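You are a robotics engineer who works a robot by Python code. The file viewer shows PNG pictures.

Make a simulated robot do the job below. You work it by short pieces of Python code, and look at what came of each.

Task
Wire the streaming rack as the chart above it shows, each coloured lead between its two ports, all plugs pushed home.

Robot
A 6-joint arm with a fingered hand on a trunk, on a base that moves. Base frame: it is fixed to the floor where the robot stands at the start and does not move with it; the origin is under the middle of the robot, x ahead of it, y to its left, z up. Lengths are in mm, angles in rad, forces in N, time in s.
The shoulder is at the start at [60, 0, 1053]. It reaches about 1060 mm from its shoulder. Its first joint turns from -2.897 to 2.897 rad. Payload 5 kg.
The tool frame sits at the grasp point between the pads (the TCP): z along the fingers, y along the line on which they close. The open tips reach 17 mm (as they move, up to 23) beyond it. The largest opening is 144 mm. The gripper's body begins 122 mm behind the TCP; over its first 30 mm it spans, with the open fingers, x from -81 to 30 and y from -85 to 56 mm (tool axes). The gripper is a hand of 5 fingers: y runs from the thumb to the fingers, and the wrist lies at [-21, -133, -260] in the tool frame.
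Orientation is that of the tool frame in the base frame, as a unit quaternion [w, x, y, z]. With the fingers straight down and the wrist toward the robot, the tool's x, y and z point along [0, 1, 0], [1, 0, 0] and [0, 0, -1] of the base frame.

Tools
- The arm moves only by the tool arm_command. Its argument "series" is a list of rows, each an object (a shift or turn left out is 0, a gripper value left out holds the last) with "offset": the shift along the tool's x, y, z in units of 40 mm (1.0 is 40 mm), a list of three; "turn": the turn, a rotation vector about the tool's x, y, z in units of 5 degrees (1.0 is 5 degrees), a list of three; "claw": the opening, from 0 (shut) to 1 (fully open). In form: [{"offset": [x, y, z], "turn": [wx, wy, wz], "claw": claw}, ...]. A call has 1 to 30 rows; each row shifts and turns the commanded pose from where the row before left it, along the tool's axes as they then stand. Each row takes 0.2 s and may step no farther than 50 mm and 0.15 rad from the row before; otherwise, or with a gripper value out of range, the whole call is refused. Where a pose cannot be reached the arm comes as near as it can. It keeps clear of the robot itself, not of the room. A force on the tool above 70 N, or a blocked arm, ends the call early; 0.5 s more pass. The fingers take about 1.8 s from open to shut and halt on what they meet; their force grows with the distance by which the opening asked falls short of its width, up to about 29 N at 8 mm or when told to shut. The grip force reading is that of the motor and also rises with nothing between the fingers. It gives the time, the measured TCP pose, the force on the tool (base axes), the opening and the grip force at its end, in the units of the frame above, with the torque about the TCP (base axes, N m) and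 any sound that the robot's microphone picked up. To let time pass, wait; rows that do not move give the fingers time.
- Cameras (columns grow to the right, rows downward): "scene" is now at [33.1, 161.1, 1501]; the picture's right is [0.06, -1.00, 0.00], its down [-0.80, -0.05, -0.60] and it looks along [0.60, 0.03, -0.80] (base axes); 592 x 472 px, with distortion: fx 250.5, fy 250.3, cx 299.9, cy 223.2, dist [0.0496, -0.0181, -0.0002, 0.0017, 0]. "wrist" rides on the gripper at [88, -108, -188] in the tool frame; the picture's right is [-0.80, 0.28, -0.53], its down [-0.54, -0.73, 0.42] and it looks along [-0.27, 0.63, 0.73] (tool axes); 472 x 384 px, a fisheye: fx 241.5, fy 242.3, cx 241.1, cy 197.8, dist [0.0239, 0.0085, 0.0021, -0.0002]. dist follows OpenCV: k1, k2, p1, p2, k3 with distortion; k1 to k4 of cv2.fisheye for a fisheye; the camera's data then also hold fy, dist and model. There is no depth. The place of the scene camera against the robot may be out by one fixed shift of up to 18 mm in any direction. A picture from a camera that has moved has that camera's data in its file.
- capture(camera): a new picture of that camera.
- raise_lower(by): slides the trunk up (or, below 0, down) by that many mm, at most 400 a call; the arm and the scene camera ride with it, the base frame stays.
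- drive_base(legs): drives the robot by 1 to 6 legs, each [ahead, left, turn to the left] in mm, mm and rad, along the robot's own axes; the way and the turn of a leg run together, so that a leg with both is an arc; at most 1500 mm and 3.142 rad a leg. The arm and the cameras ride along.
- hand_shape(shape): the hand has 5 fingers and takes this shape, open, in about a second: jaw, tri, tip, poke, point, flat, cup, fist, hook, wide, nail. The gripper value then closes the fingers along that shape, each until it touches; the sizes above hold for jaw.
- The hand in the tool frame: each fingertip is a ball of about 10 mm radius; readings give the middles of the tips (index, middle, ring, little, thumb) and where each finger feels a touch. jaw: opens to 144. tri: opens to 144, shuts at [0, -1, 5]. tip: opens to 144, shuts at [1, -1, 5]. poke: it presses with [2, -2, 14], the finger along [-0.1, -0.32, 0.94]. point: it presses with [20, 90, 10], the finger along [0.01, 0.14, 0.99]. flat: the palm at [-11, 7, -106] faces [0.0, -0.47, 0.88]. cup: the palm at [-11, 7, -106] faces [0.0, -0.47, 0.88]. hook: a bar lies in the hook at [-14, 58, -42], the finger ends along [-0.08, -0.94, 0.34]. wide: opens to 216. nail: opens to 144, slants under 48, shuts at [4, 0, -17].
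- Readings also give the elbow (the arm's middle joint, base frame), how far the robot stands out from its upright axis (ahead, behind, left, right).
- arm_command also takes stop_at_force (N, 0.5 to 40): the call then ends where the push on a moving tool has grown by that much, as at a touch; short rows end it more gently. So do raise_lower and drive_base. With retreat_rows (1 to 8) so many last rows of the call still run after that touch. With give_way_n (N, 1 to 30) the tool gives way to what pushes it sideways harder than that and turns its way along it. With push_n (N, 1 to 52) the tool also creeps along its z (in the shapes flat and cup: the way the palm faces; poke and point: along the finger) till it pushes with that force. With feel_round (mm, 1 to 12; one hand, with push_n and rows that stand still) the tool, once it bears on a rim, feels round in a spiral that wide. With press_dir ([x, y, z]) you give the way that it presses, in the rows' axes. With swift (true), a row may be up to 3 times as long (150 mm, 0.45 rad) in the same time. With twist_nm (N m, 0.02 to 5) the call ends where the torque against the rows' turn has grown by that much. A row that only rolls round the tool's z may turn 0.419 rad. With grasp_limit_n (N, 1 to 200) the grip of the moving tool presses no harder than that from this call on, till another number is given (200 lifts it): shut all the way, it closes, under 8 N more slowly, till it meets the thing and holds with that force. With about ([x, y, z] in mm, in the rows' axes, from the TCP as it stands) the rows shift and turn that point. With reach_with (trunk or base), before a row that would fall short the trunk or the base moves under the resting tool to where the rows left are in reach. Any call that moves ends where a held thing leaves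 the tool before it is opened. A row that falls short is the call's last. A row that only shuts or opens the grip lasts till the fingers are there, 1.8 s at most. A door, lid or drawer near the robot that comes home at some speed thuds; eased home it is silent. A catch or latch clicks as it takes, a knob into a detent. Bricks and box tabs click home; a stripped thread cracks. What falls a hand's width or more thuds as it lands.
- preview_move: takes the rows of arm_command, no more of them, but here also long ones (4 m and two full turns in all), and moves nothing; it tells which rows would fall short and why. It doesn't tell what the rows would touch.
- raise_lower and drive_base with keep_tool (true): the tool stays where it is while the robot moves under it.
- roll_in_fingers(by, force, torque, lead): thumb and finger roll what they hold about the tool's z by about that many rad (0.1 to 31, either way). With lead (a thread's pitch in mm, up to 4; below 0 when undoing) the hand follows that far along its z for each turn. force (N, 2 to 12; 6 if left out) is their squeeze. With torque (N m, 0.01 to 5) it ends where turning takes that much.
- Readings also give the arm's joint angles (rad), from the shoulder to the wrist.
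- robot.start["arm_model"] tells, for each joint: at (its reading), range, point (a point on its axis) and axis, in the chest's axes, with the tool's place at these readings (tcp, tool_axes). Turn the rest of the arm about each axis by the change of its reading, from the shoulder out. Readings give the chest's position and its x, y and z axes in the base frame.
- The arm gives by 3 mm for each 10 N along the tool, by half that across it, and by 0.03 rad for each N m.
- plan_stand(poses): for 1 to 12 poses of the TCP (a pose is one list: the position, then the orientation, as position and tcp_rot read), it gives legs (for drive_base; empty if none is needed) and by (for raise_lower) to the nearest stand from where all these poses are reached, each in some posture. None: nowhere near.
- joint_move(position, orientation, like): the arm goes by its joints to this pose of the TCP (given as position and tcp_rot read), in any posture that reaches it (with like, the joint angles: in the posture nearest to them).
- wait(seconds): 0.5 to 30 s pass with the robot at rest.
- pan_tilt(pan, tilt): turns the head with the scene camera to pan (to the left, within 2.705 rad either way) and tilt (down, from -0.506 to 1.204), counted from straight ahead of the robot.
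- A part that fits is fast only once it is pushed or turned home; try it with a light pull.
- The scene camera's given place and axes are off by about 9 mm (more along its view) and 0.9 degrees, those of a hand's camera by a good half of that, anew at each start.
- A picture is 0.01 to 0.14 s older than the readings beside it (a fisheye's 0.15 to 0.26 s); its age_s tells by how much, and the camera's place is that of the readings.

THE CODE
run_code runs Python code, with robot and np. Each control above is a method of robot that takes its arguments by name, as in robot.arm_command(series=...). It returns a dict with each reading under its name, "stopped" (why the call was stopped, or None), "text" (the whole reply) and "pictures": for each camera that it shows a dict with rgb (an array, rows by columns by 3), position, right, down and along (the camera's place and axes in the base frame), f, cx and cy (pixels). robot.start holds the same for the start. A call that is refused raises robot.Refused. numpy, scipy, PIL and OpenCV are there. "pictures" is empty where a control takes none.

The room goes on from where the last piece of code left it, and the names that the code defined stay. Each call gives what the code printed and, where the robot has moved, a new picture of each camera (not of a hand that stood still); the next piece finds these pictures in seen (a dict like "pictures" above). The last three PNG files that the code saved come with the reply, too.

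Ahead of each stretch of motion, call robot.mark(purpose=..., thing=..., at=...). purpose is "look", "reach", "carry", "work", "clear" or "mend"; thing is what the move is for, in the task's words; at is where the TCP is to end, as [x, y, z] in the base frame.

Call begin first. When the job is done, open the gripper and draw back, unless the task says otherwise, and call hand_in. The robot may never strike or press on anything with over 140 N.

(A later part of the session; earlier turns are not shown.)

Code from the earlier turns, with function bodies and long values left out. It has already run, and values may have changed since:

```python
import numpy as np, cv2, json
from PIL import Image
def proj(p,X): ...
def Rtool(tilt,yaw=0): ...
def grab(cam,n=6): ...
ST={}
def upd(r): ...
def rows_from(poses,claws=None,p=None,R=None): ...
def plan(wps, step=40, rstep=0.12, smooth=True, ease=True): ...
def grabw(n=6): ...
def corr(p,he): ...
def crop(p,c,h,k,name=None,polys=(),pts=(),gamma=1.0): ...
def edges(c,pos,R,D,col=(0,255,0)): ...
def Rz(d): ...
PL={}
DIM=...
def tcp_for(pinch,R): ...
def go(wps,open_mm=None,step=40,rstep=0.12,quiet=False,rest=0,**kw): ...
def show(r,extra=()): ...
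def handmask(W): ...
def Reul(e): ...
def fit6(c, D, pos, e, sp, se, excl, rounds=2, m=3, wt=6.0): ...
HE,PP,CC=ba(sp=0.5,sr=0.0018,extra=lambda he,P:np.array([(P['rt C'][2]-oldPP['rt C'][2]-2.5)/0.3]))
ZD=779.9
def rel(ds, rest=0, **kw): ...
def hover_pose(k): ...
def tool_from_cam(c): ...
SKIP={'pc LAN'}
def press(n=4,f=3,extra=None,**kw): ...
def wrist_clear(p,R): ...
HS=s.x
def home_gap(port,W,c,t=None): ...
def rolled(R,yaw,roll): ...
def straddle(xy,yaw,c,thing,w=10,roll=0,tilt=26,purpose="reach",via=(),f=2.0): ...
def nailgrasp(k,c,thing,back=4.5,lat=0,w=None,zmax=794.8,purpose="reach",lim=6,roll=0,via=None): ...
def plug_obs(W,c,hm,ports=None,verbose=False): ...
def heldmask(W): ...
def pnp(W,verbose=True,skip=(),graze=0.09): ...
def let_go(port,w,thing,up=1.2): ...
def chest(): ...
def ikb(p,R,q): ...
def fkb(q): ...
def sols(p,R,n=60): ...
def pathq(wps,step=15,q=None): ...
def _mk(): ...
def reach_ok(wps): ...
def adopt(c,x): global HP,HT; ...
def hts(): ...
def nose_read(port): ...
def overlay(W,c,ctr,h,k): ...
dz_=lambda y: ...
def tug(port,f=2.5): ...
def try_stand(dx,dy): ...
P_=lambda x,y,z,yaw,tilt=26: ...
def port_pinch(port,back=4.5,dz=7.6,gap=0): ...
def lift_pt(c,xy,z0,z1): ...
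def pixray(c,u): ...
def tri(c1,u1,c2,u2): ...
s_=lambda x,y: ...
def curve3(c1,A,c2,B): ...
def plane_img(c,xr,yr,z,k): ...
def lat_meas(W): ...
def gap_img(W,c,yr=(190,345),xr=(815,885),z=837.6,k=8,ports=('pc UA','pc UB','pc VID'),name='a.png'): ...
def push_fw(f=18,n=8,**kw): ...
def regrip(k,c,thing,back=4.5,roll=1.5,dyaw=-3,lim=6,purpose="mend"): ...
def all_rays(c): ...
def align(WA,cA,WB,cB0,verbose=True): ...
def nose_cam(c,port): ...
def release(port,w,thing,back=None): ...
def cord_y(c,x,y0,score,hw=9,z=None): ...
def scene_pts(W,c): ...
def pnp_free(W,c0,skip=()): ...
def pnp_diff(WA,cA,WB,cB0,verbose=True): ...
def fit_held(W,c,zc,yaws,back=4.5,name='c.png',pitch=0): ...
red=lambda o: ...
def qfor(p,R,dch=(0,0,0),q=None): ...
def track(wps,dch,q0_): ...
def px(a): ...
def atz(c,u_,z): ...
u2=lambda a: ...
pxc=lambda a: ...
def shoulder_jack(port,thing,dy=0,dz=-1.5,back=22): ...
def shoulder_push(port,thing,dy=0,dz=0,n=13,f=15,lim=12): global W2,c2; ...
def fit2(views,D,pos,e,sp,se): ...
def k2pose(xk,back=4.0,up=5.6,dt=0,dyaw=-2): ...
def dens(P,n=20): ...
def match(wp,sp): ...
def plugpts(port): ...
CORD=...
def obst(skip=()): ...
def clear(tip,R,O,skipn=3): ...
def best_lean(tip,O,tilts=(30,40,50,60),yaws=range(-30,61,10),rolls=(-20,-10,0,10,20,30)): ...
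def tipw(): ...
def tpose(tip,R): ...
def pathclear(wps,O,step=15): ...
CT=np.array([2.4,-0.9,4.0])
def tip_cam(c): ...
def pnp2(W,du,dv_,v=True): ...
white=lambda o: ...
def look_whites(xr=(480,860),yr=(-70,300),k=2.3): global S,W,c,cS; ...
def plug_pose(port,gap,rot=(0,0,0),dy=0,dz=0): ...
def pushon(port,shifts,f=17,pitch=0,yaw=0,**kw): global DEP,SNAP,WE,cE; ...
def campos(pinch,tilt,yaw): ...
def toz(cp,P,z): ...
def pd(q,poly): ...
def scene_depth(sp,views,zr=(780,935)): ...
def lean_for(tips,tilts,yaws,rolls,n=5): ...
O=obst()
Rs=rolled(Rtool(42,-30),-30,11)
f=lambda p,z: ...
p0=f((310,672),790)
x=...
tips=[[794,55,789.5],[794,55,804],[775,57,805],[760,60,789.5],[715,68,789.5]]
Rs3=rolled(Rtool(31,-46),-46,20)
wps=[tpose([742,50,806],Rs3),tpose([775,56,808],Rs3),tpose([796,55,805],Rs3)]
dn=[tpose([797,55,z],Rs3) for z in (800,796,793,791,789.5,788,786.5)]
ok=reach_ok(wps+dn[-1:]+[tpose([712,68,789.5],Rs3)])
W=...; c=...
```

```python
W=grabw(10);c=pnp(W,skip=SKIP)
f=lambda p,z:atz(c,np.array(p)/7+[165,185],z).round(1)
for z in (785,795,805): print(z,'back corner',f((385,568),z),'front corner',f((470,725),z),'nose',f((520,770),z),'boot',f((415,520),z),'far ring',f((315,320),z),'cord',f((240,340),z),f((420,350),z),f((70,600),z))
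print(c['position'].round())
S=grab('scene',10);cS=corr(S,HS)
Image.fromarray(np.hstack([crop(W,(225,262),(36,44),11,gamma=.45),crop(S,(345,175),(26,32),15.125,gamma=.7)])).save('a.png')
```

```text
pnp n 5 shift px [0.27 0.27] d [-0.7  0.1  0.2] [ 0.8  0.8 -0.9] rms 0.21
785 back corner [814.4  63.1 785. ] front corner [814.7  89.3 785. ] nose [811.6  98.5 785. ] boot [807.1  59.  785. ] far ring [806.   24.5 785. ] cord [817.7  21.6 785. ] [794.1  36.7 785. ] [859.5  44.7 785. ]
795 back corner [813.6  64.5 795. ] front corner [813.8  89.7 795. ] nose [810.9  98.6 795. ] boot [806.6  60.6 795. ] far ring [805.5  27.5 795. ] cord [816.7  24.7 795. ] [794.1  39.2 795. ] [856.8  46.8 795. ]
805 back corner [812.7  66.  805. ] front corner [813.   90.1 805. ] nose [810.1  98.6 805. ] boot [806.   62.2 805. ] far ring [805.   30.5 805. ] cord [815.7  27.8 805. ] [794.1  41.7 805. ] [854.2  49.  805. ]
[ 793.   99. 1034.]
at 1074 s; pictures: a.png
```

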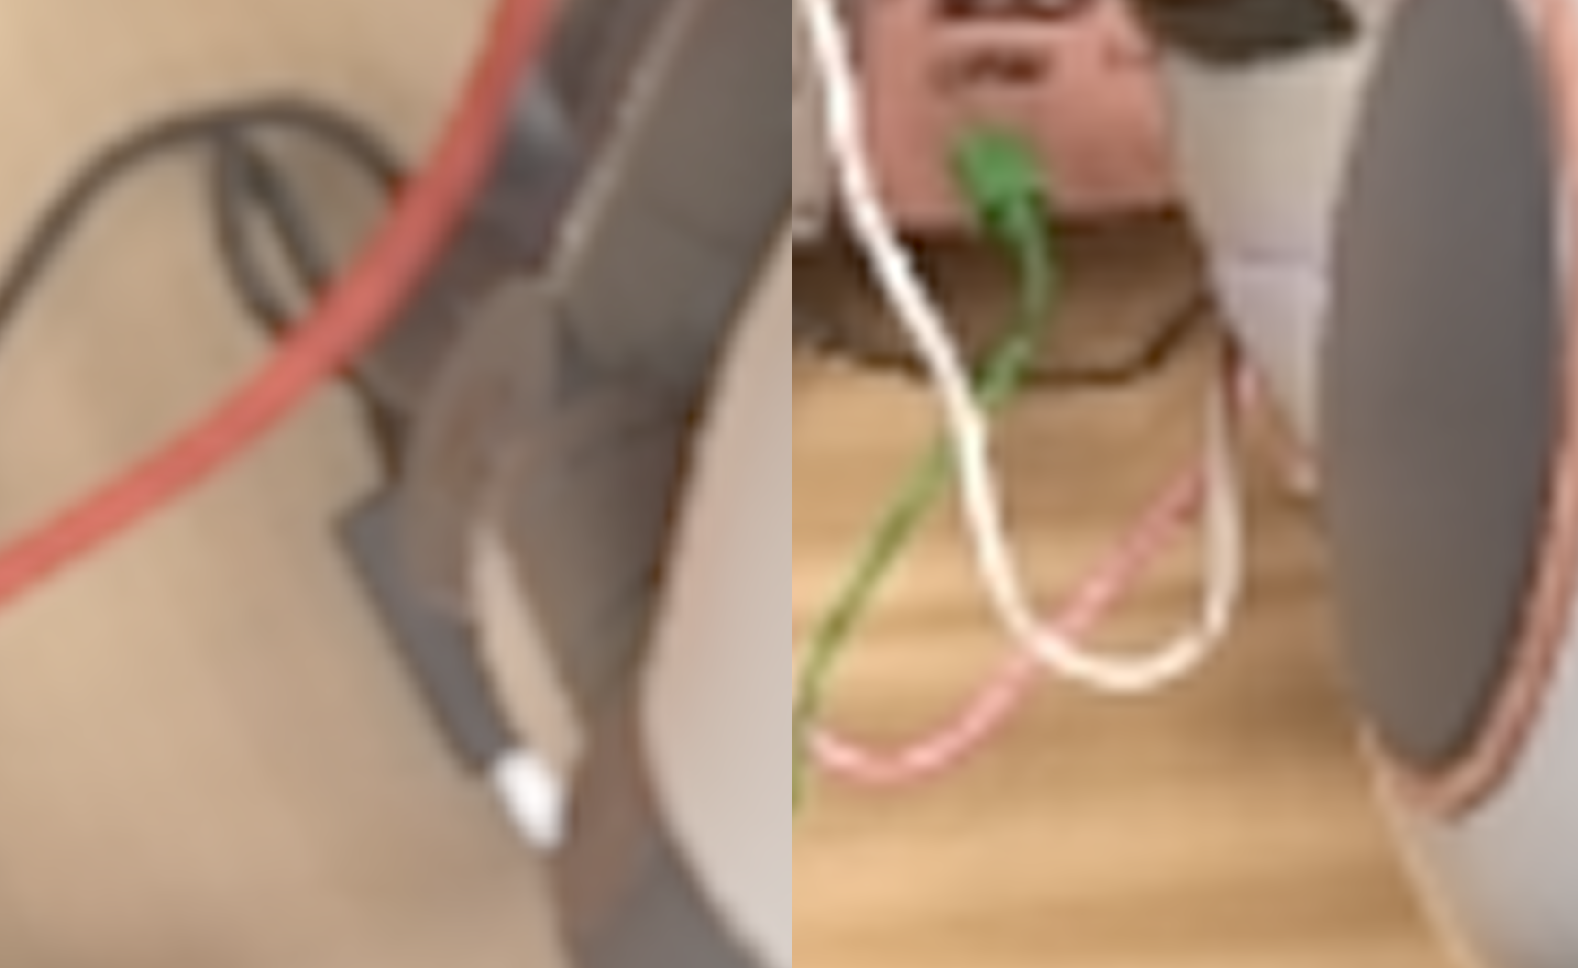

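```python
r=press(7,f=4.0)
W1_=grabw(3);print(tipw().round(1))
dirv=np.array([-1.,.06,0])
R=ST['R'];rows=[{'offset':(R.T@(dirv*s)/40).tolist()} for s in (2,4,5,5,5,4)]+[{}]
r=upd(robot.arm_command(series=rows,push_n=4,press_dir=(R.T@[0,0,-1.]).tolist()));show(r)
W=grabw(5);c=pnp(W,skip=SKIP);print(tip_cam(c).round(1),tipw().round(1))
Image.fromarray(np.hstack([crop(q,(220,255),(44,50),9,gamma=.55) for q in (W1_,W)])).save('a.png')
```

```text
t 1075.6 pinch [782.5  57.6 809.8] tilt 32.8 yaw -46.2 roll -20.1 F [1.3, 0.3, 1.1] open 0.0 gf 0.1 tips [3.4, -6.4, 2.1] [8.7, -5.0, -57.4] stop None
    mean force: [-0.2, -0.56, 1.42]
    torque: [0.0, -0.02, -0.01]
[794.8  54.8 792.6]
t 1078.1 pinch [757.5  56.4 807.5] tilt 32.8 yaw -46.2 roll -20.1 F [0.2, -0.1, 0.0] open 0.0 gf 0.0 tips [4.3, -3.7, 3.4] [8.7, -5.0, -57.4] stop None
pnp n 4 shift px [1.85 1.8 ] d [-0.5 -1.3 -1.4] [ 1.1 -1.   0.8] rms 0.17
[771.3  54.7 791.2] [769.8  53.6 790.3]
at 1078 s; pictures: scene, wrist, a.png
```

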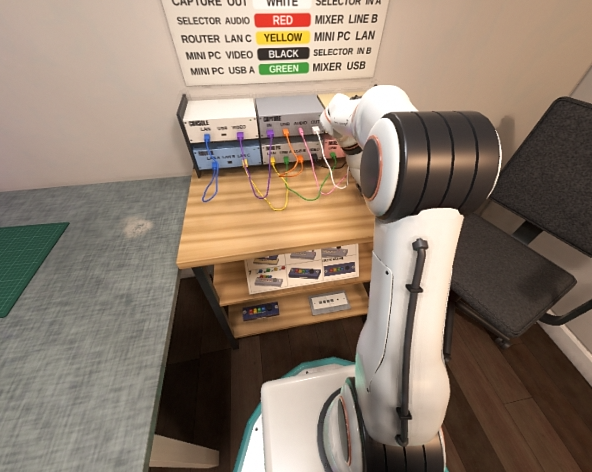

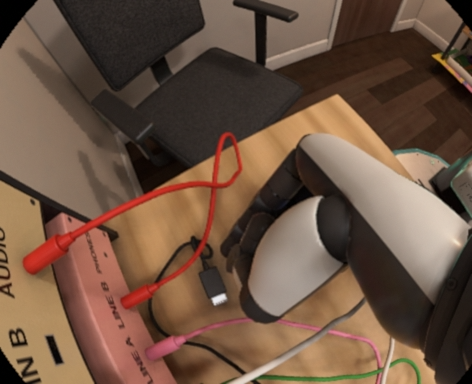

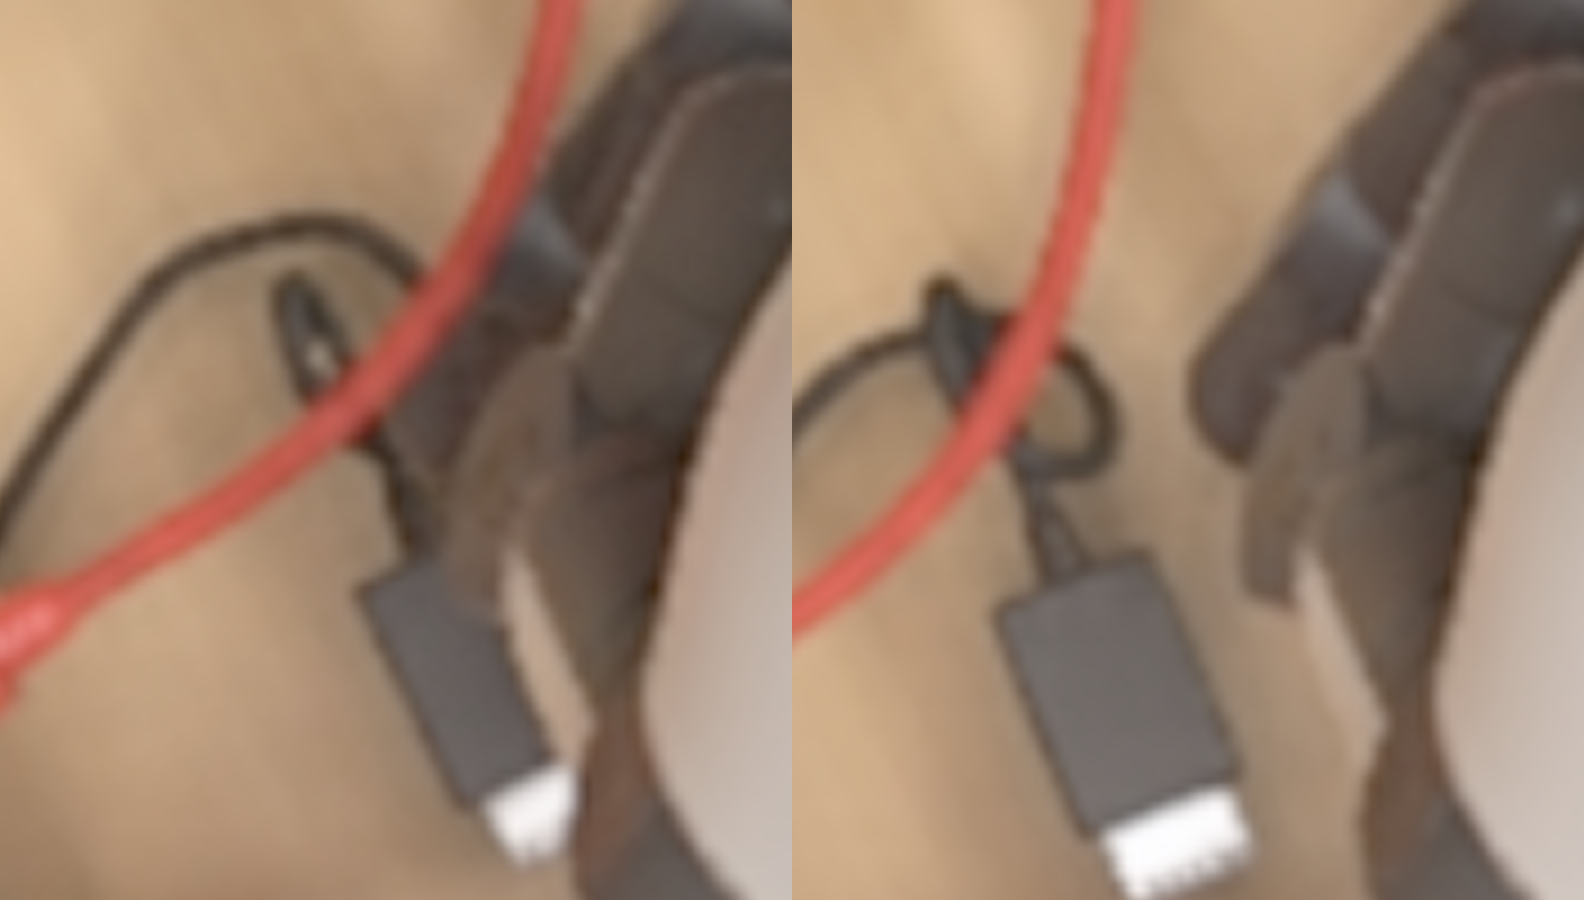

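```python
W=grabw(12);c=pnp(W,skip=SKIP)
p0=atz(c,np.array([212.4,281.7]),790);print(p0.round(1))
xk,e,_=fit6(c,DIM['hdmi'],p0-[0,0,4.5],[82,0,0],[4,4,2],[8,15,20],handmask(W),rounds=3);print(xk.round(1),round(e,2))
f=lambda p,z:atz(c,np.array(p,float),z).round(0)
print('cord',[f(p,786) for p in ((180,247),(160,275),(151,300),(158,325),(175,338))],'ring',[f(p,795) for p in ((211,252),(207,257),(192,237))])
CORD['black']=[(837,224,833),(807,210,828),(807,159,812),(820,125,802),(848,95,794),(850,60,788)];O=obst()
ax=Rz(xk[3]);T=xk[:3]+ax@[-5,-23,0];T[2]=791;print('T',T.round(1))
tips=[T,T+[0,3,14],T+[-30,6,15],T+[-40,0,0],T+[-100,0,0]]
lean_for(tips,(20,25,30,35,40,45),range(-70,41,10),(-30,-20,-10,0,10,20,30),4)
crop(W,(195,275),(55,60),8,'a.png',gamma=.6,polys=edges(c,xk[:3],Reul(xk[3:]),DIM['hdmi'])+[(proj(c,dens(CORD[k])),(0,255,255)) for k in ('red','pink','white')],pts=[proj(c,T)]);
```

```text
pnp n 4 shift px [1.85 1.82] d [-0.5 -1.3 -1.4] [ 1.1 -1.   0.8] rms 0.17
[803.1  75.4 790. ]
[805.1  74.9 781.4  84.1  -1.7  -6.2] 5.43
cord [array([817.,  27., 786.]), array([850.,  44., 786.]), array([871.,  63., 786.]), array([876.,  89., 786.]), array([866., 108., 786.])] ring [array([790.,  50., 795.]), array([796.,  52., 795.]), array([800.,  27., 795.])]
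T [827.4  67.6 791. ]
[(-2, 'white 10', (20, -60, 30)), (-2, 'red 2', (20, -50, 30)), (-8, 'red 2', (20, -50, 20)), (-9, 'white 10', (20, -60, 20))]
[(2, 'red 2', (25, -50, 30)), (-5, 'white 5', (25, -50, 20)), (-6, 'red 12', (25, -40, 30)), (-6, 'white 10', (25, -60, 30))]
[(0, 'red 2', (30, -40, 30)), (-5, 'white 13', (30, -50, 30)), (-7, 'white 5', (30, -40, 20)), (-10, 'red 6', (30, 40, 0))]
[(1, 'white 5', (35, -40, 30)), (-2, 'red 2', (35, -30, 30)), (-9, 'red 2', (35, -30, 20)), (-9, 'red 10', (35, 40, 0))]
[(2, 'white 5', (40, -30, 30)), (-7, 'white 13', (40, -40, 30)), (-10, 'red 2', (40, -20, 20)), (-10, 'red 2', (40, -20, 30))]
[(-3, 'desk', (45, -20, 30)), (-3, 'desk', (45, -30, 30)), (-8, 'white 5', (45, -20, 20)), (-11, 'white 5', (45, 0, 0))]
at 1078 s; pictures: a.png
```

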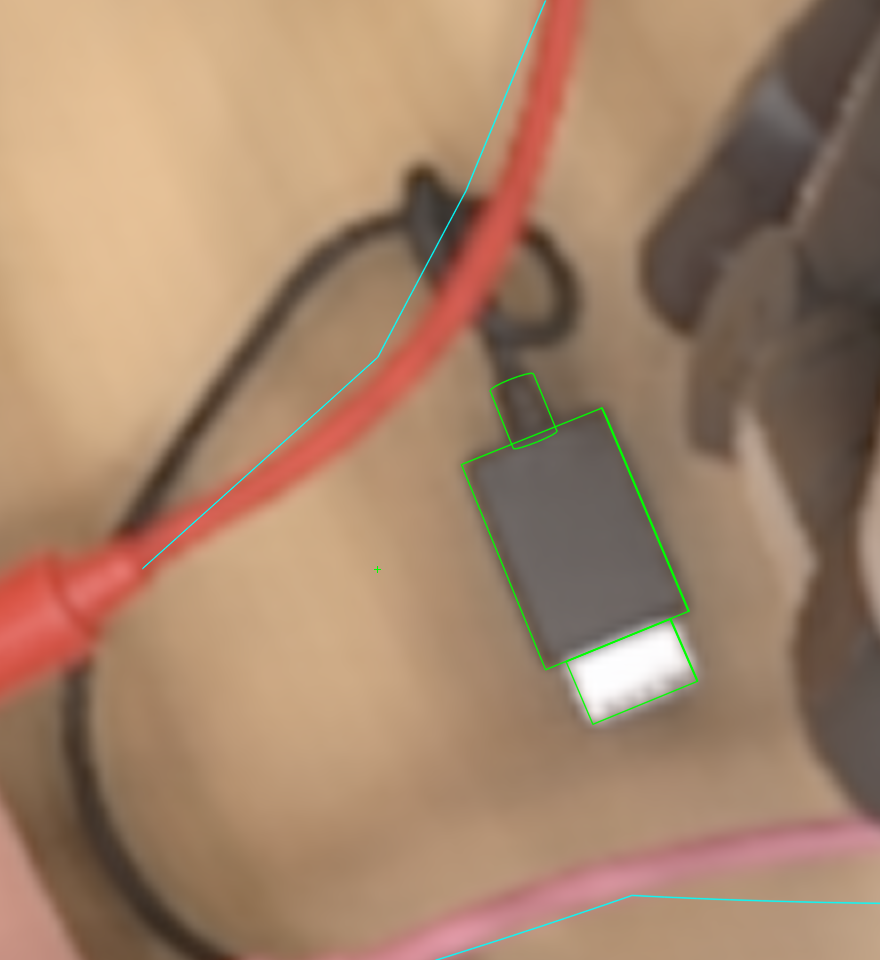

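```python
Rs4=rolled(Rtool(31,-45),-45,25)
ST['p'],ST['R']=tool_from_cam(c)
wps=[tpose([772,68,804],Rs4),tpose([797,77,806],Rs4),tpose([823,73,804],Rs4)]
dn=[tpose([824,y,z],Rs4) for y,z in ((72,800),(71,796.5),(70,794),(70,792))]
print([(round(a[0]),a[1]) for a in [clear(p+R@CT,R,O,5) for p,R in plan(wps,10,.1)+dn]])
assert reach_ok(wps+dn[-1:]+[tpose([715,68,791],Rs4)])
r=upd(robot.arm_command(series=rows_from(plan(wps,10,.1)+dn),stop_at_force=3.5));show(r)
W=grabw(5);c=pnp(W,skip=SKIP);print(tip_cam(c).round(1),tipw().round(1))
crop(W,(235,245),(70,60),7,'a.png',gamma=.6);
```

```text
[(11, 'white 5'), (8, 'white 5'), (4, 'white 5'), (0, 'white 5'), (-4, 'white 5'), (-6, 'white 5'), (-6, 'white 5'), (-5, 'white 5'), (-5, 'white 5'), (-5, 'white 5'), (-4, 'white 5'), (-2, 'white 5'), (-3, 'white 5')]
ik err 0.0 margins [2.7  1.61 0.74 1.96 1.54 0.55] end [ 0.16  0.19  0.    1.83 -0.88  1.17  2.45]
t 1081.3 pinch [798.   75.8 822.7] tilt 33.4 yaw -45.2 roll -25.1 F [-0.4, 0.9, 2.3] open 0.0 gf 0.1 tips [2.9, 1.6, 4.3] [9.3, -3.8, -58.5] stop stopped in row 9: the force on the tool changed by as much as was asked; the commanded pose now lies on the row's line, as far along as the tool got
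    touch: [[-5.0, 3.1, 14.1], -, -, -, -]
    stopped in row 9: the force on the tool changed by as much as was asked; the commanded pose now lies on the row's line, as far along as the tool got
pnp n 4 shift px [-0.11 -0.08] d [ 0.1 -0.1 -0.5] [-0.4  0.5  0.9] rms 0.13
[811.8  75.5 805.5] [811.3  74.4 806.1]
at 1081 s; pictures: scene, wrist, a.png
```

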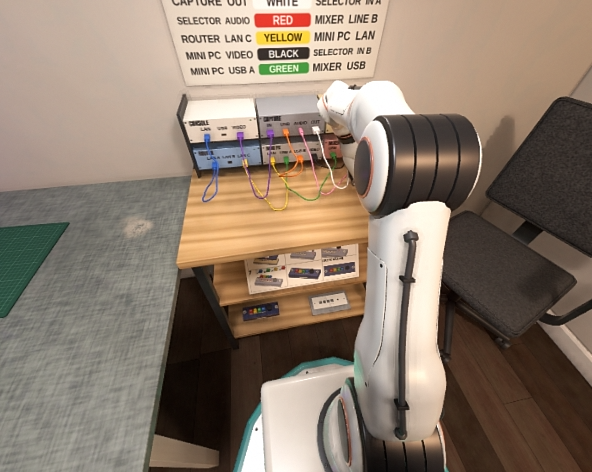

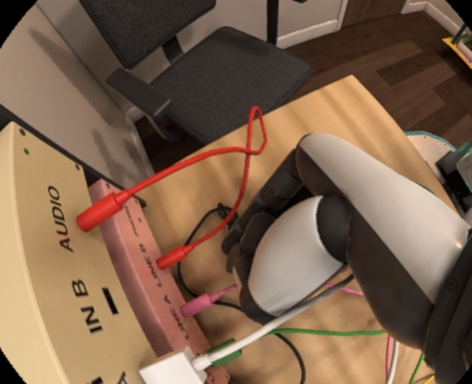

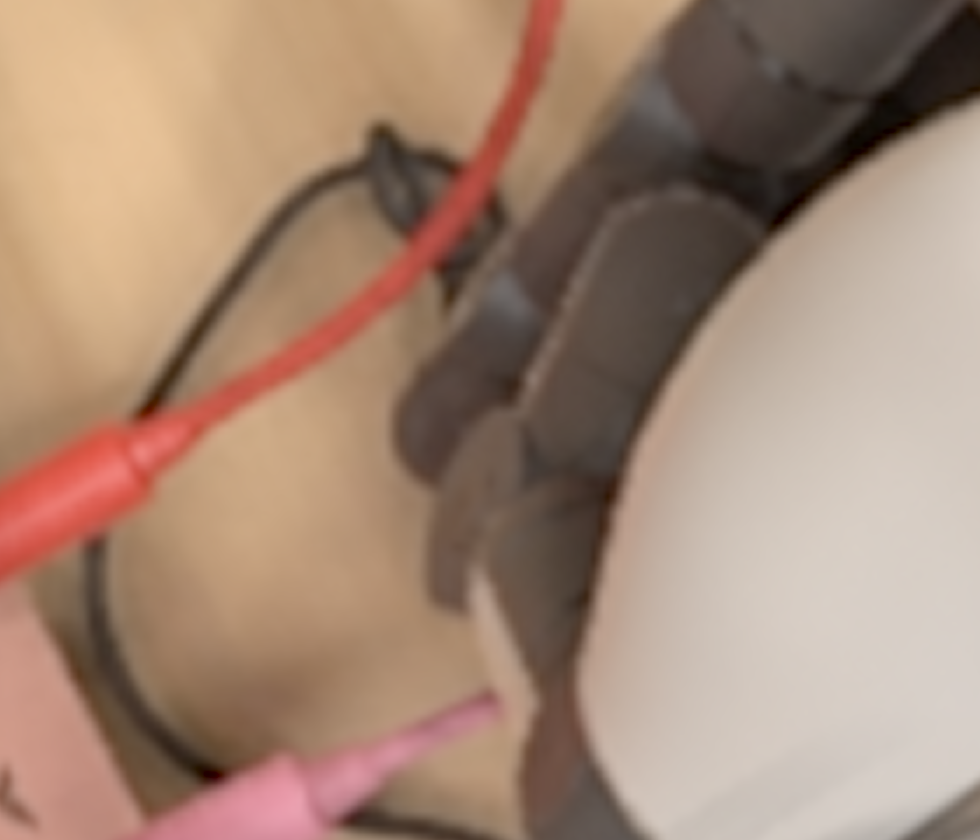

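```python
ST['p'],ST['R']=tool_from_cam(c)
ps=[tpose(p,Rs4) for p in ([813,75,808.5],[818,74,809],[823,72.5,807],[826,71,803],[827,70.5,799],[827,70,796],[827,70,794])]
r=upd(robot.arm_command(series=rows_from(ps),stop_at_force=3.5));show(r)
W=grabw(5);c=pnp(W,skip=SKIP);print(tip_cam(c).round(1),tipw().round(1))
crop(W,(235,245),(70,60),7,'a.png',gamma=.6);
```

```text
t 1083.3 pinch [813.9  71.1 808.6] tilt 33.4 yaw -45.1 roll -25.0 F [0.4, -0.3, 0.8] open 0.0 gf 0.0 tips [3.4, -1.0, 4.0] [9.3, -3.8, -58.5] stop None
    touch: [[-1.6, 10.5, -5.9], -, -, -, -]
pnp n 5 shift px [-0.08  1.41] d [ 0.3 -0.6 -0.8] [1.7 0.6 1.1] rms 0.45
[827.1  70.3 793. ] [827.2  69.6 792. ]
at 1084 s; pictures: scene, wrist, a.png
```

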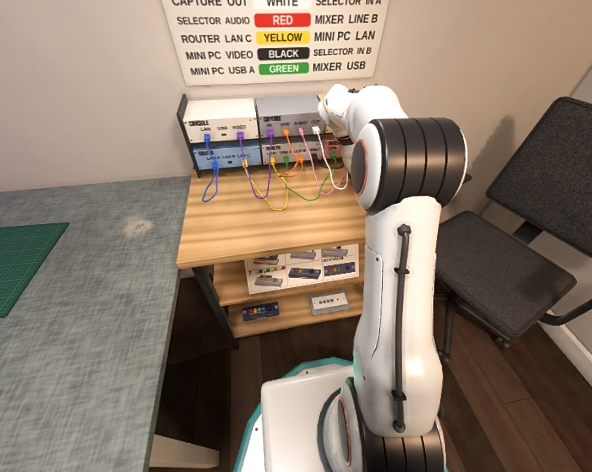

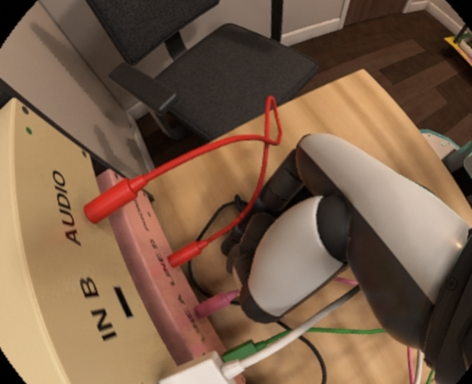

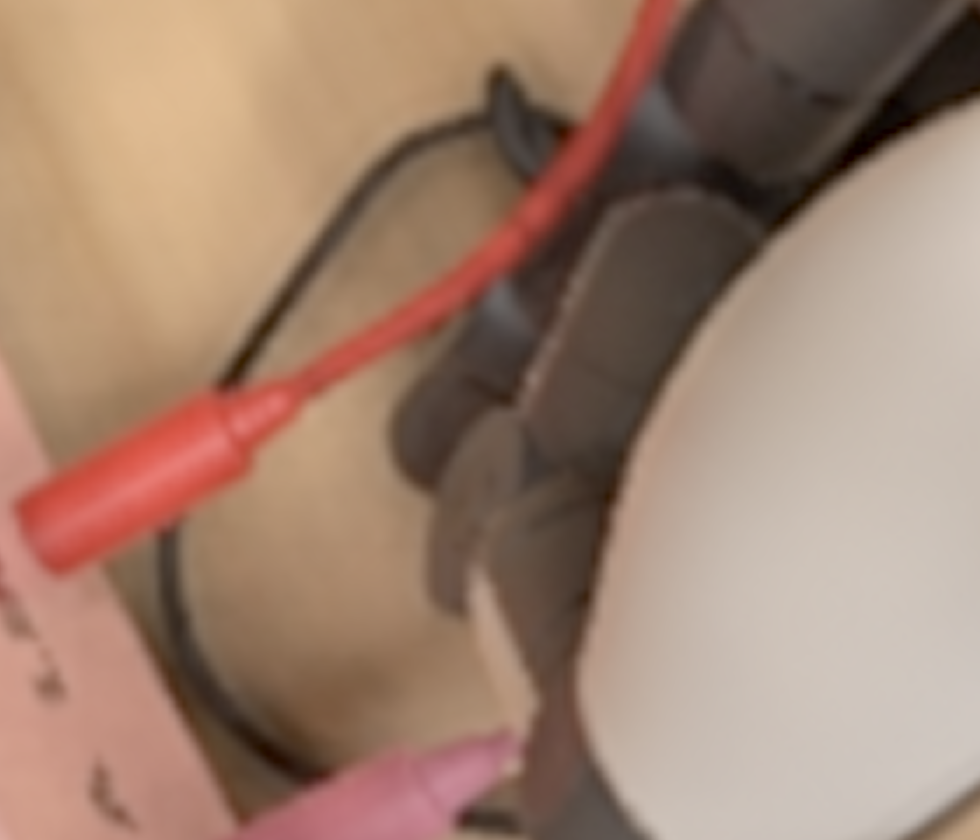

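```python
r=rel([[-s,0,0] for s in (2,4,6,8,8,8,8,6)],stop_at_force=5)
W=grabw(5);c=pnp(W,skip=SKIP);print(tip_cam(c).round(1),tipw().round(1))
S=grab('scene',6);cS=corr(S,HS)
crop(W,(235,245),(70,60),7,'a.png',gamma=.6);
```

```text
t 1086.5 pinch [764.6  70.1 809.8] tilt 33.4 yaw -45.1 roll -25.1 F [0.6, -1.2, -0.8] open 0.0 gf 0.0 tips [3.8, -2.5, 3.0] [8.7, -5.2, -58.0] stop None
pnp n 3 shift px [0.95 2.92] d [-0.3 -1.6 -0.6] [ 2.  -0.5  0.8] rms 0.12
[779.   69.5 793.3] [777.9  68.7 793.2]
at 1087 s; pictures: scene, wrist, a.png
```

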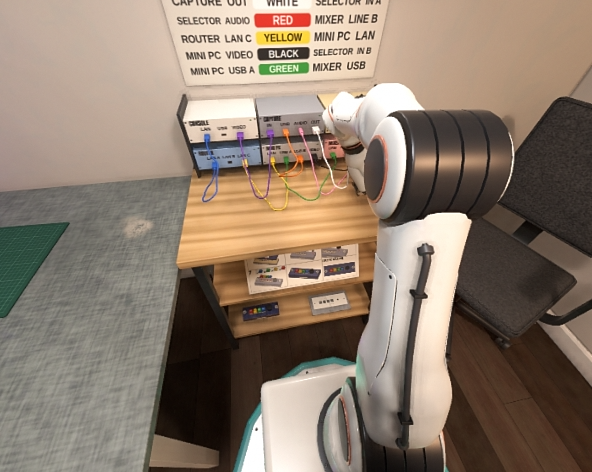

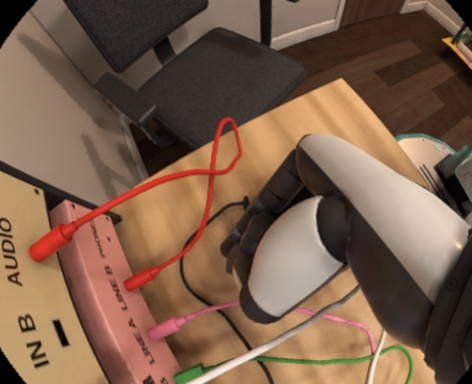

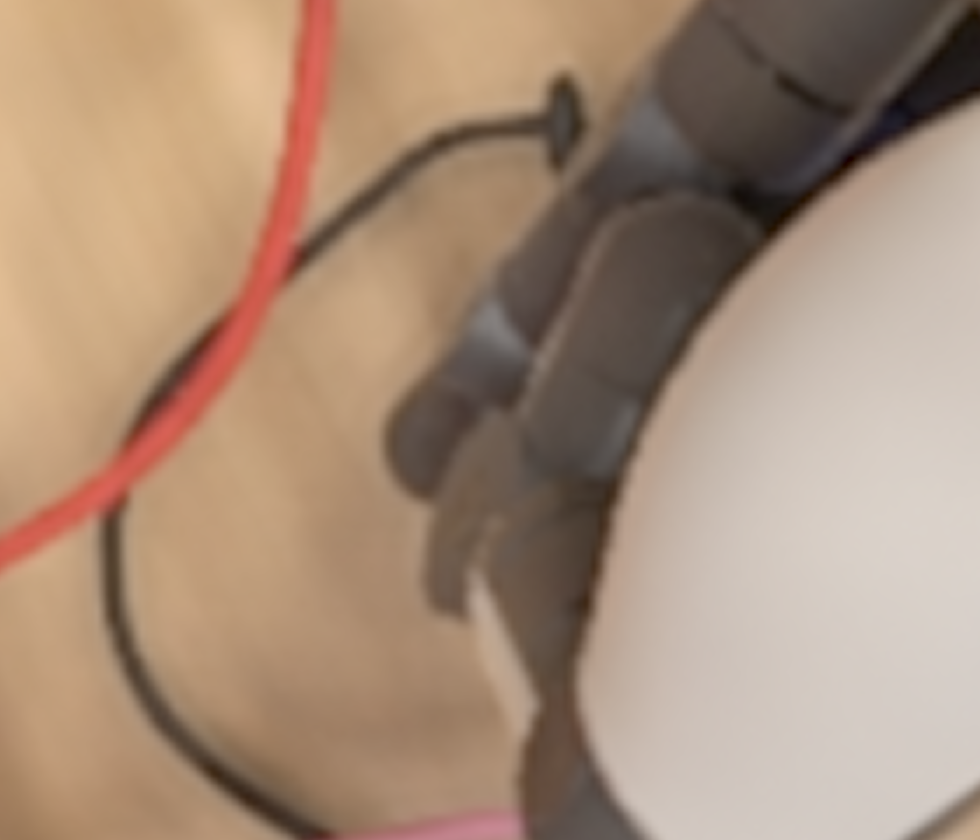

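```python
ST['p'],ST['R']=tool_from_cam(c)
wps=[tpose([745,74,793],Rs4),tpose([712,84,793],Rs4)]
print([(round(a[0]),a[1]) for a in [clear(p+R@CT,R,O,5) for p,R in plan(wps,9,.1)]])
assert reach_ok(wps)
go(wps,step=9,stop_at_force=5)
W=grabw(5);c=pnp(W,skip=SKIP);print(tip_cam(c).round(1),tipw().round(1))
S=grab('scene',6);cS=corr(S,HS)
crop(W,(215,255),(90,80),6,'a.png',gamma=.6);
```

```text
[(5, 'white 5'), (4, 'white 5'), (5, 'white 5'), (5, 'white 5'), (5, 'white 5'), (5, 'white 5'), (6, 'white 5'), (8, 'white 5'), (10, 'white 5')]
ik err 0.0 margins [2.72 1.64 0.72 1.97 1.63 0.53] end [ 0.13  0.18  0.    1.84 -0.89  1.19  2.47]
t 1089.7 pinch [696.2  85.2 811.3] tilt 33.7 yaw -44.9 roll -25.3 F [1.4, -0.2, 4.1] open 0.0 gf 0.1 tips [3.2, 1.4, 4.2] [9.4, -4.3, -57.8] stop None
    touch: [[-5.1, 4.1, 13.9], -, -, -, -]
pnp n 3 shift px [1.26 0.84] d [-1.6 -0.3  0.1] [-0.1 -1.1  0.6] rms 0.23
[712.6  83.4 793.8] [709.6  83.8 794.8]
at 1090 s; pictures: scene, wrist, a.png
```

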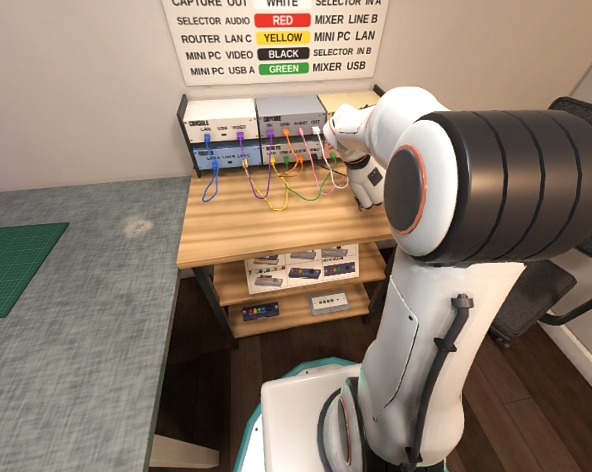

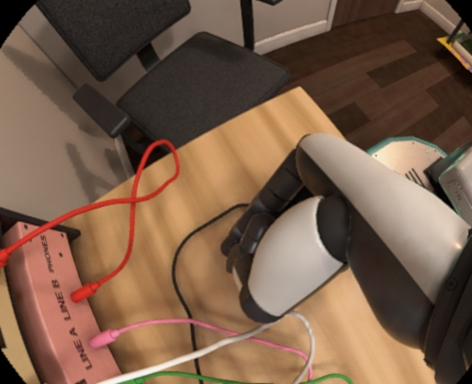

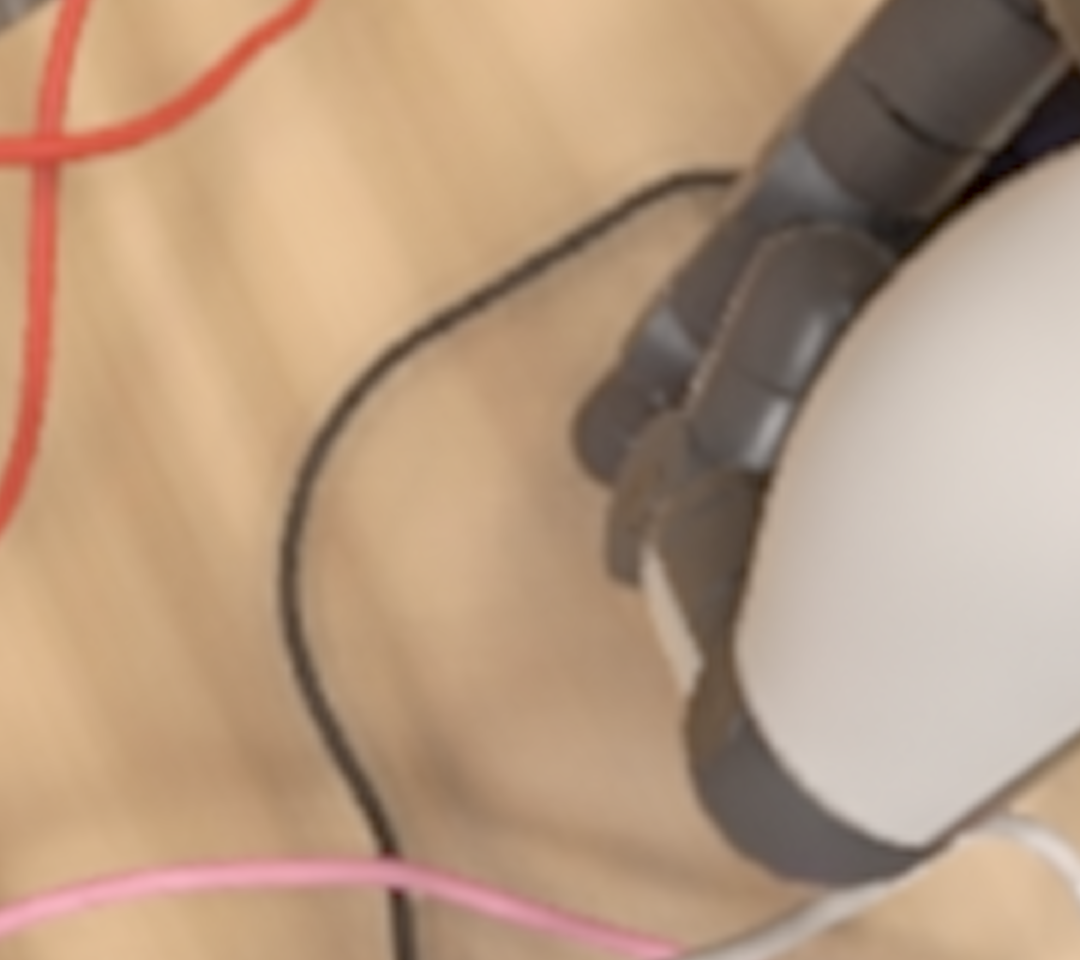

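```python
t0=tipw();Rn=Rtool(26,35)
wps=[tpose(t0+[2,0,18],Rs4),tpose([700,70,845],rolled(Rtool(30,-30),-30,15)),(tcp_for(np.array([655,62,885.]),Rn),Rn)]
print([(round(a[0]),a[1]) for a in [clear(p+R@CT,R,O,5) for p,R in plan(wps,25,.12)]])
assert reach_ok(wps)
robot.mark(purpose="mend",thing="black lead's plug: pick it up again",at=[690,88,776])
go(wps,step=25)
r=upd(robot.hand_shape(shape='nail'));show(r)
look_whites(xr=(560,880),yr=(-60,260),k=2.8)
```

```text
[(18, 'white 5'), (27, 'white 5'), (37, 'white 5'), (47, 'white 5'), (54, 'white 5'), (60, 'white 5'), (65, 'white 4'), (68, 'white 4'), (73, 'white 4'), (77, 'white 4'), (82, 'white 4'), (84, 'red 2'), (85, 'red 2'), (86, 'red 2'), (86, 'red 2')]
ik err 0.0 margins [2.37 1.3  0.47 1.88 1.62 0.59] end [ 0.49 -0.16  0.    2.09 -0.04  0.52  0.43]
t 1093.1 pinch [655.5  61.5 883.7] tilt 25.7 yaw 34.9 roll -0.2 F [0.0, 0.1, -0.3] open 0.0 gf 0.2 tips [2.0, -0.6, 4.6] [9.4, -4.3, -57.8] stop None
t 1094.0 pinch [655.4  61.4 883.5] tilt 25.8 yaw 34.8 roll -0.1 F [1.0, -0.9, 0.8] open 135.0 gf 0.1 tips [0.4, 76.8, 5.6] [-0.4, -79.5, 4.2] stop None
pnp n 10 shift px [1.32 1.66] d [-2.1 -2.1  0.4] [ 0.3 -2.3  0.7] rms 0.08
at 1103 s; pictures: scene, wrist, a.png
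```

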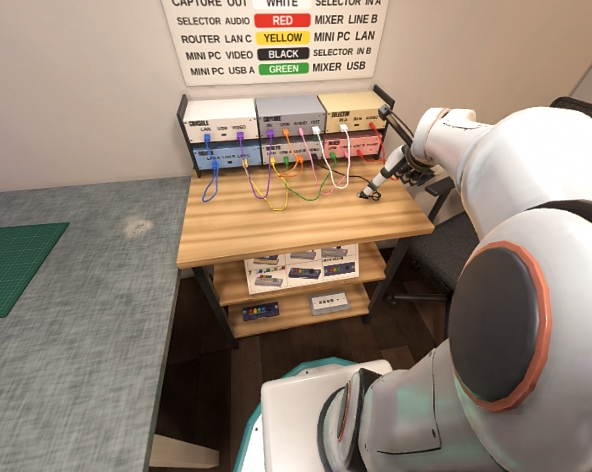

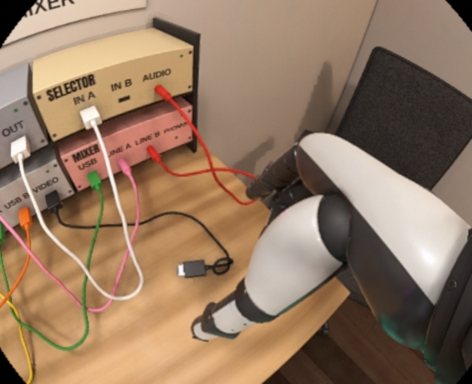

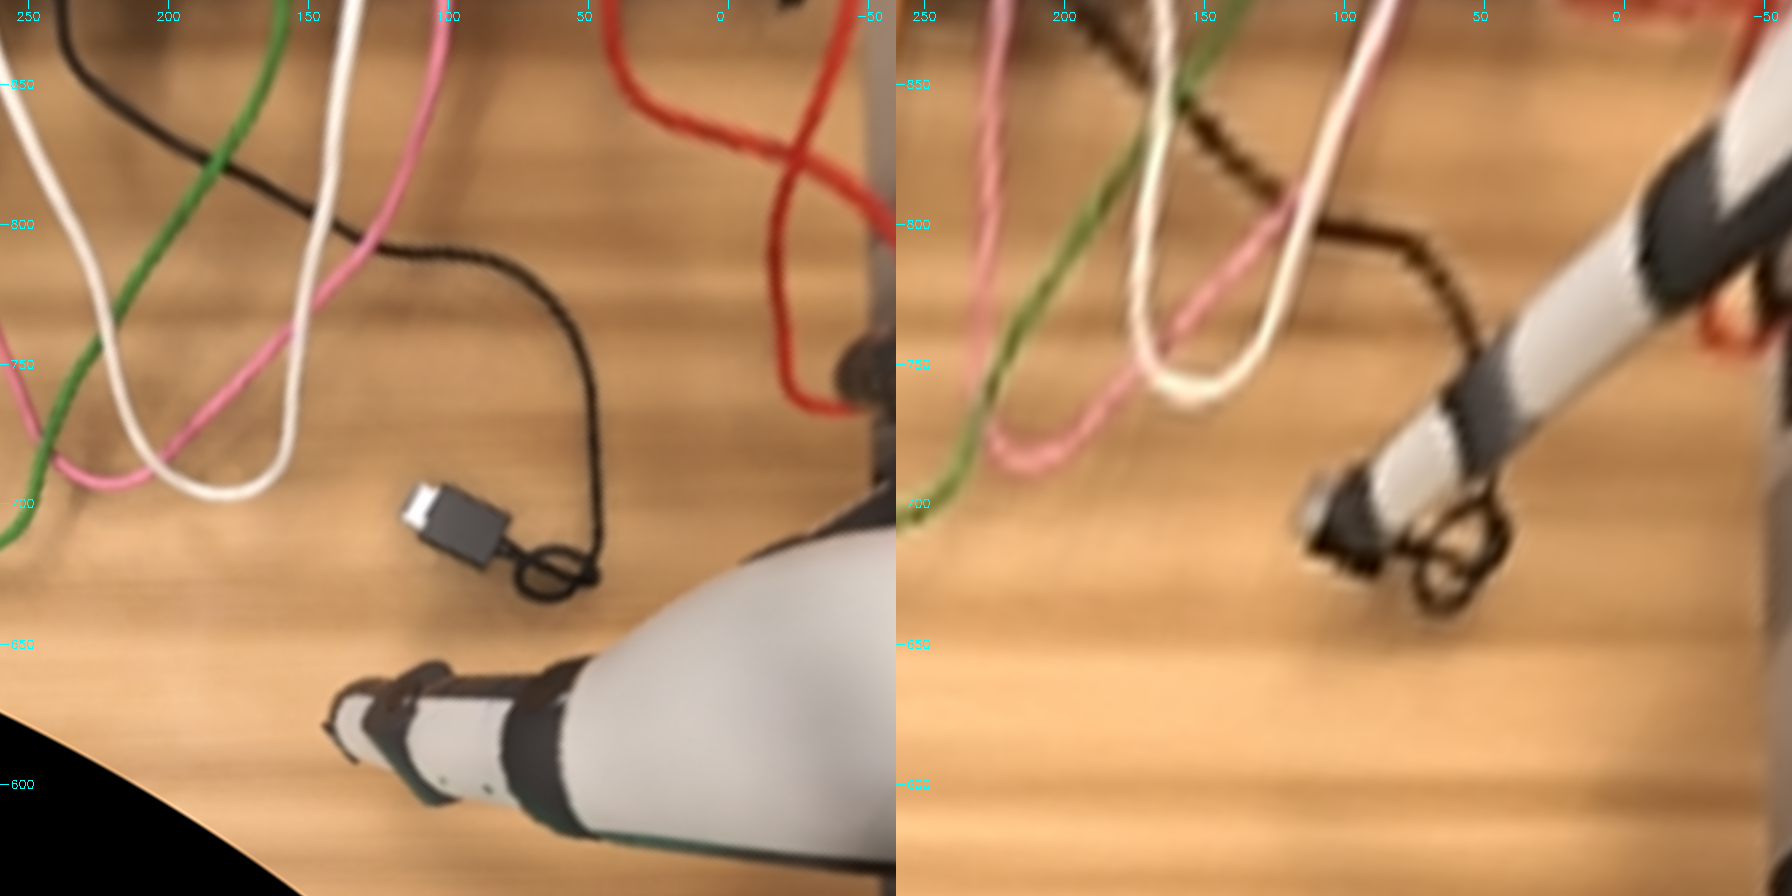

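```python
W=grabw(12);c=pnp(W,skip=SKIP)
for pit,rol in ((0,0),(-3,-10)):
    xk,e,_=fit6(c,DIM['hdmi'],np.array([691,93,785.5]),[62,pit,rol],[4,4,1.5],[8,10,15],handmask(W),rounds=3);print(xk.round(1),round(e,2))
PL['k2']={'pos':np.r_[xk[:2],ZD+5.15],'yaw':xk[3]}
for p in ('pc VID','pc UB','mx USB','mx A','mx B','sel A','sel AUD','cap OUT'):
    try: print(p,home_gap(p,W,c))
    except Exception as e: print(p,'-')
u=proj(c,xk[:3])+[10,0]
Image.fromarray(np.hstack([crop(W,u,(36,26),11,gamma=.6),crop(W,u,(36,26),11,gamma=.6,polys=edges(c,xk[:3],Reul(xk[3:]),DIM['hdmi']))])).save('a.png')
crop(W,proj(c,PP['sel B']),(22,16),22,'b.png',gamma=.7);
```

```text
pnp n 10 shift px [1.29 1.65] d [-2.1 -2.   0.4] [ 0.4 -2.1  0.7] rms 0.08
[691.4  94.5 783.9  64.6   1.7  -9.8] 6.95
[691.5  94.5 783.7  64.5   1.7  -9.8] 6.94
pc VID (1.4, 6.2)
pc UB (2.1, 7.1)
mx USB (0.6, 6.6)
mx A (-0.3, 8.5)
mx B (-0.7, 4.8)
sel A (0.8, 14.2)
sel AUD (-0.0, 7.3)
cap OUT (1.7, 13.8)
at 1113 s; pictures: a.png, b.png
```

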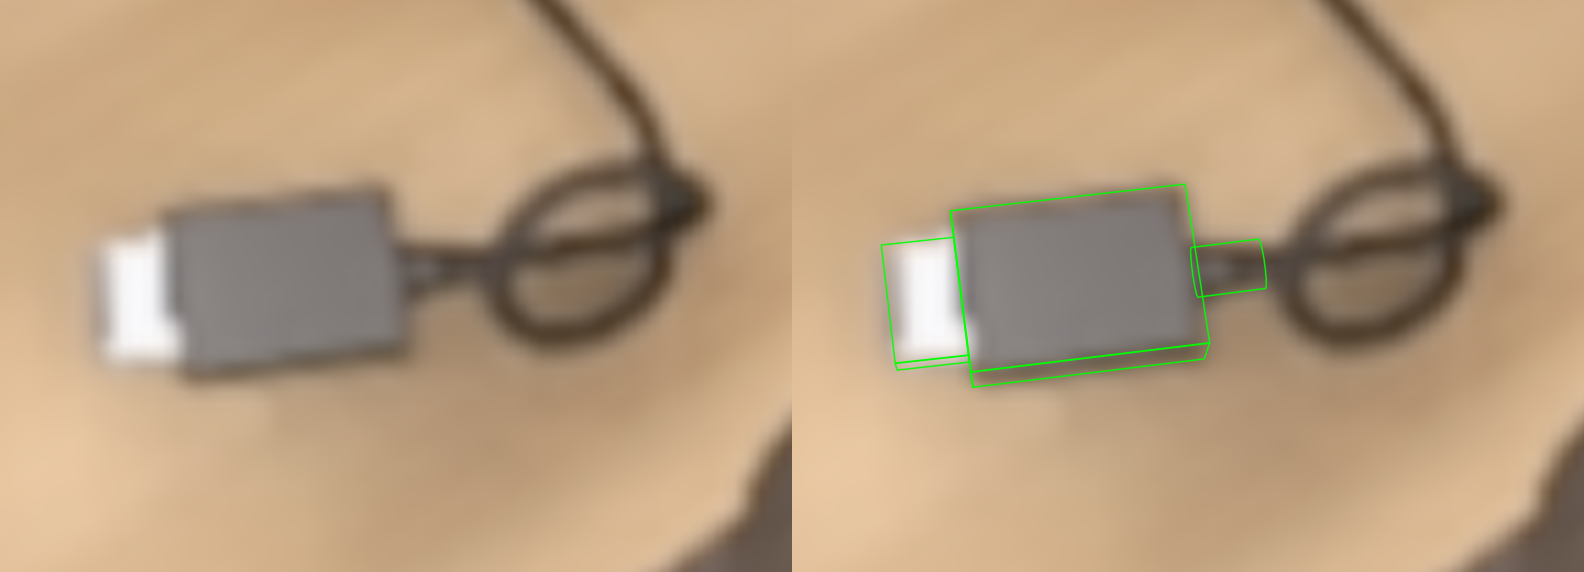

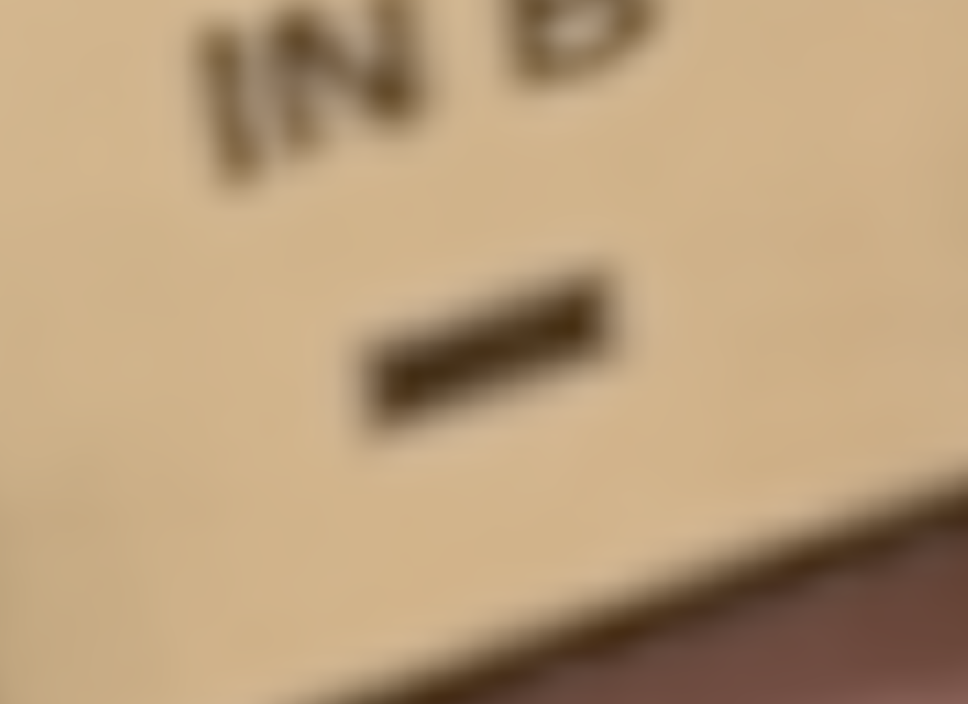

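```python
thing="black lead's plug for sel B"
PL['k2']['yaw']=61.
p,R=hover_pose('k2');p=p+[0,0,10]
robot.mark(purpose="mend", thing=thing, at=p.round().tolist())
wps=[(p+[-6,-8,25],Rtool(26,55)),(p,R)];assert reach_ok(wps)
go(wps,open_mm=27,step=9,rstep=.05,rest=3,grasp_limit_n=8)
WH=grabw(8);cH=pnp(WH,skip=SKIP)
xk,e,_=fit6(cH,DIM['hdmi'],np.array([691.4,94.5,785.5]),[64,0,-8],[3,3,1.0],[8,10,15],handmask(WH),rounds=3);print(xk.round(1),round(e,2))
u=proj(cH,xk[:3])+[10,0]
Image.fromarray(np.hstack([crop(WH,u,(36,30),11,gamma=.6),crop(WH,u,(36,30),11,gamma=.6,polys=edges(cH,xk[:3],Reul(xk[3:]),DIM['hdmi']))])).save('a.png')
S=grab('scene',10);cS=corr(S,HS);crop(S,(365,190),(30,24),18,'b.png',gamma=.7,polys=edges(cS,xk[:3],Reul(xk[3:]),DIM['hdmi']));
```

```text
ik err 0.0 margins [2.25 1.34 0.49 2.19 2.19 2.28] end [ 0.61  0.07  0.    2.    0.67  0.67 -0.72]
t 1116.9 pinch [679.3  72.  824.7] tilt 26.1 yaw 61.0 roll -0.3 F [-0.1, 0.6, -0.2] open 26.9 gf 0.1 tips [5.1, 24.2, -16.2] [3.3, -25.9, -18.1] stop None
    mean force: [-0.16, -0.28, 0.37]
pnp n 9 shift px [-0.31  0.15] d [ 0.1 -0.5  0.4] [-1.  -0.7  1.2] rms 0.09
[692.3  94.5 783.   62.2  -6.4 -12.1] 5.79
at 1117 s; pictures: scene, wrist, a.png, b.png
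```

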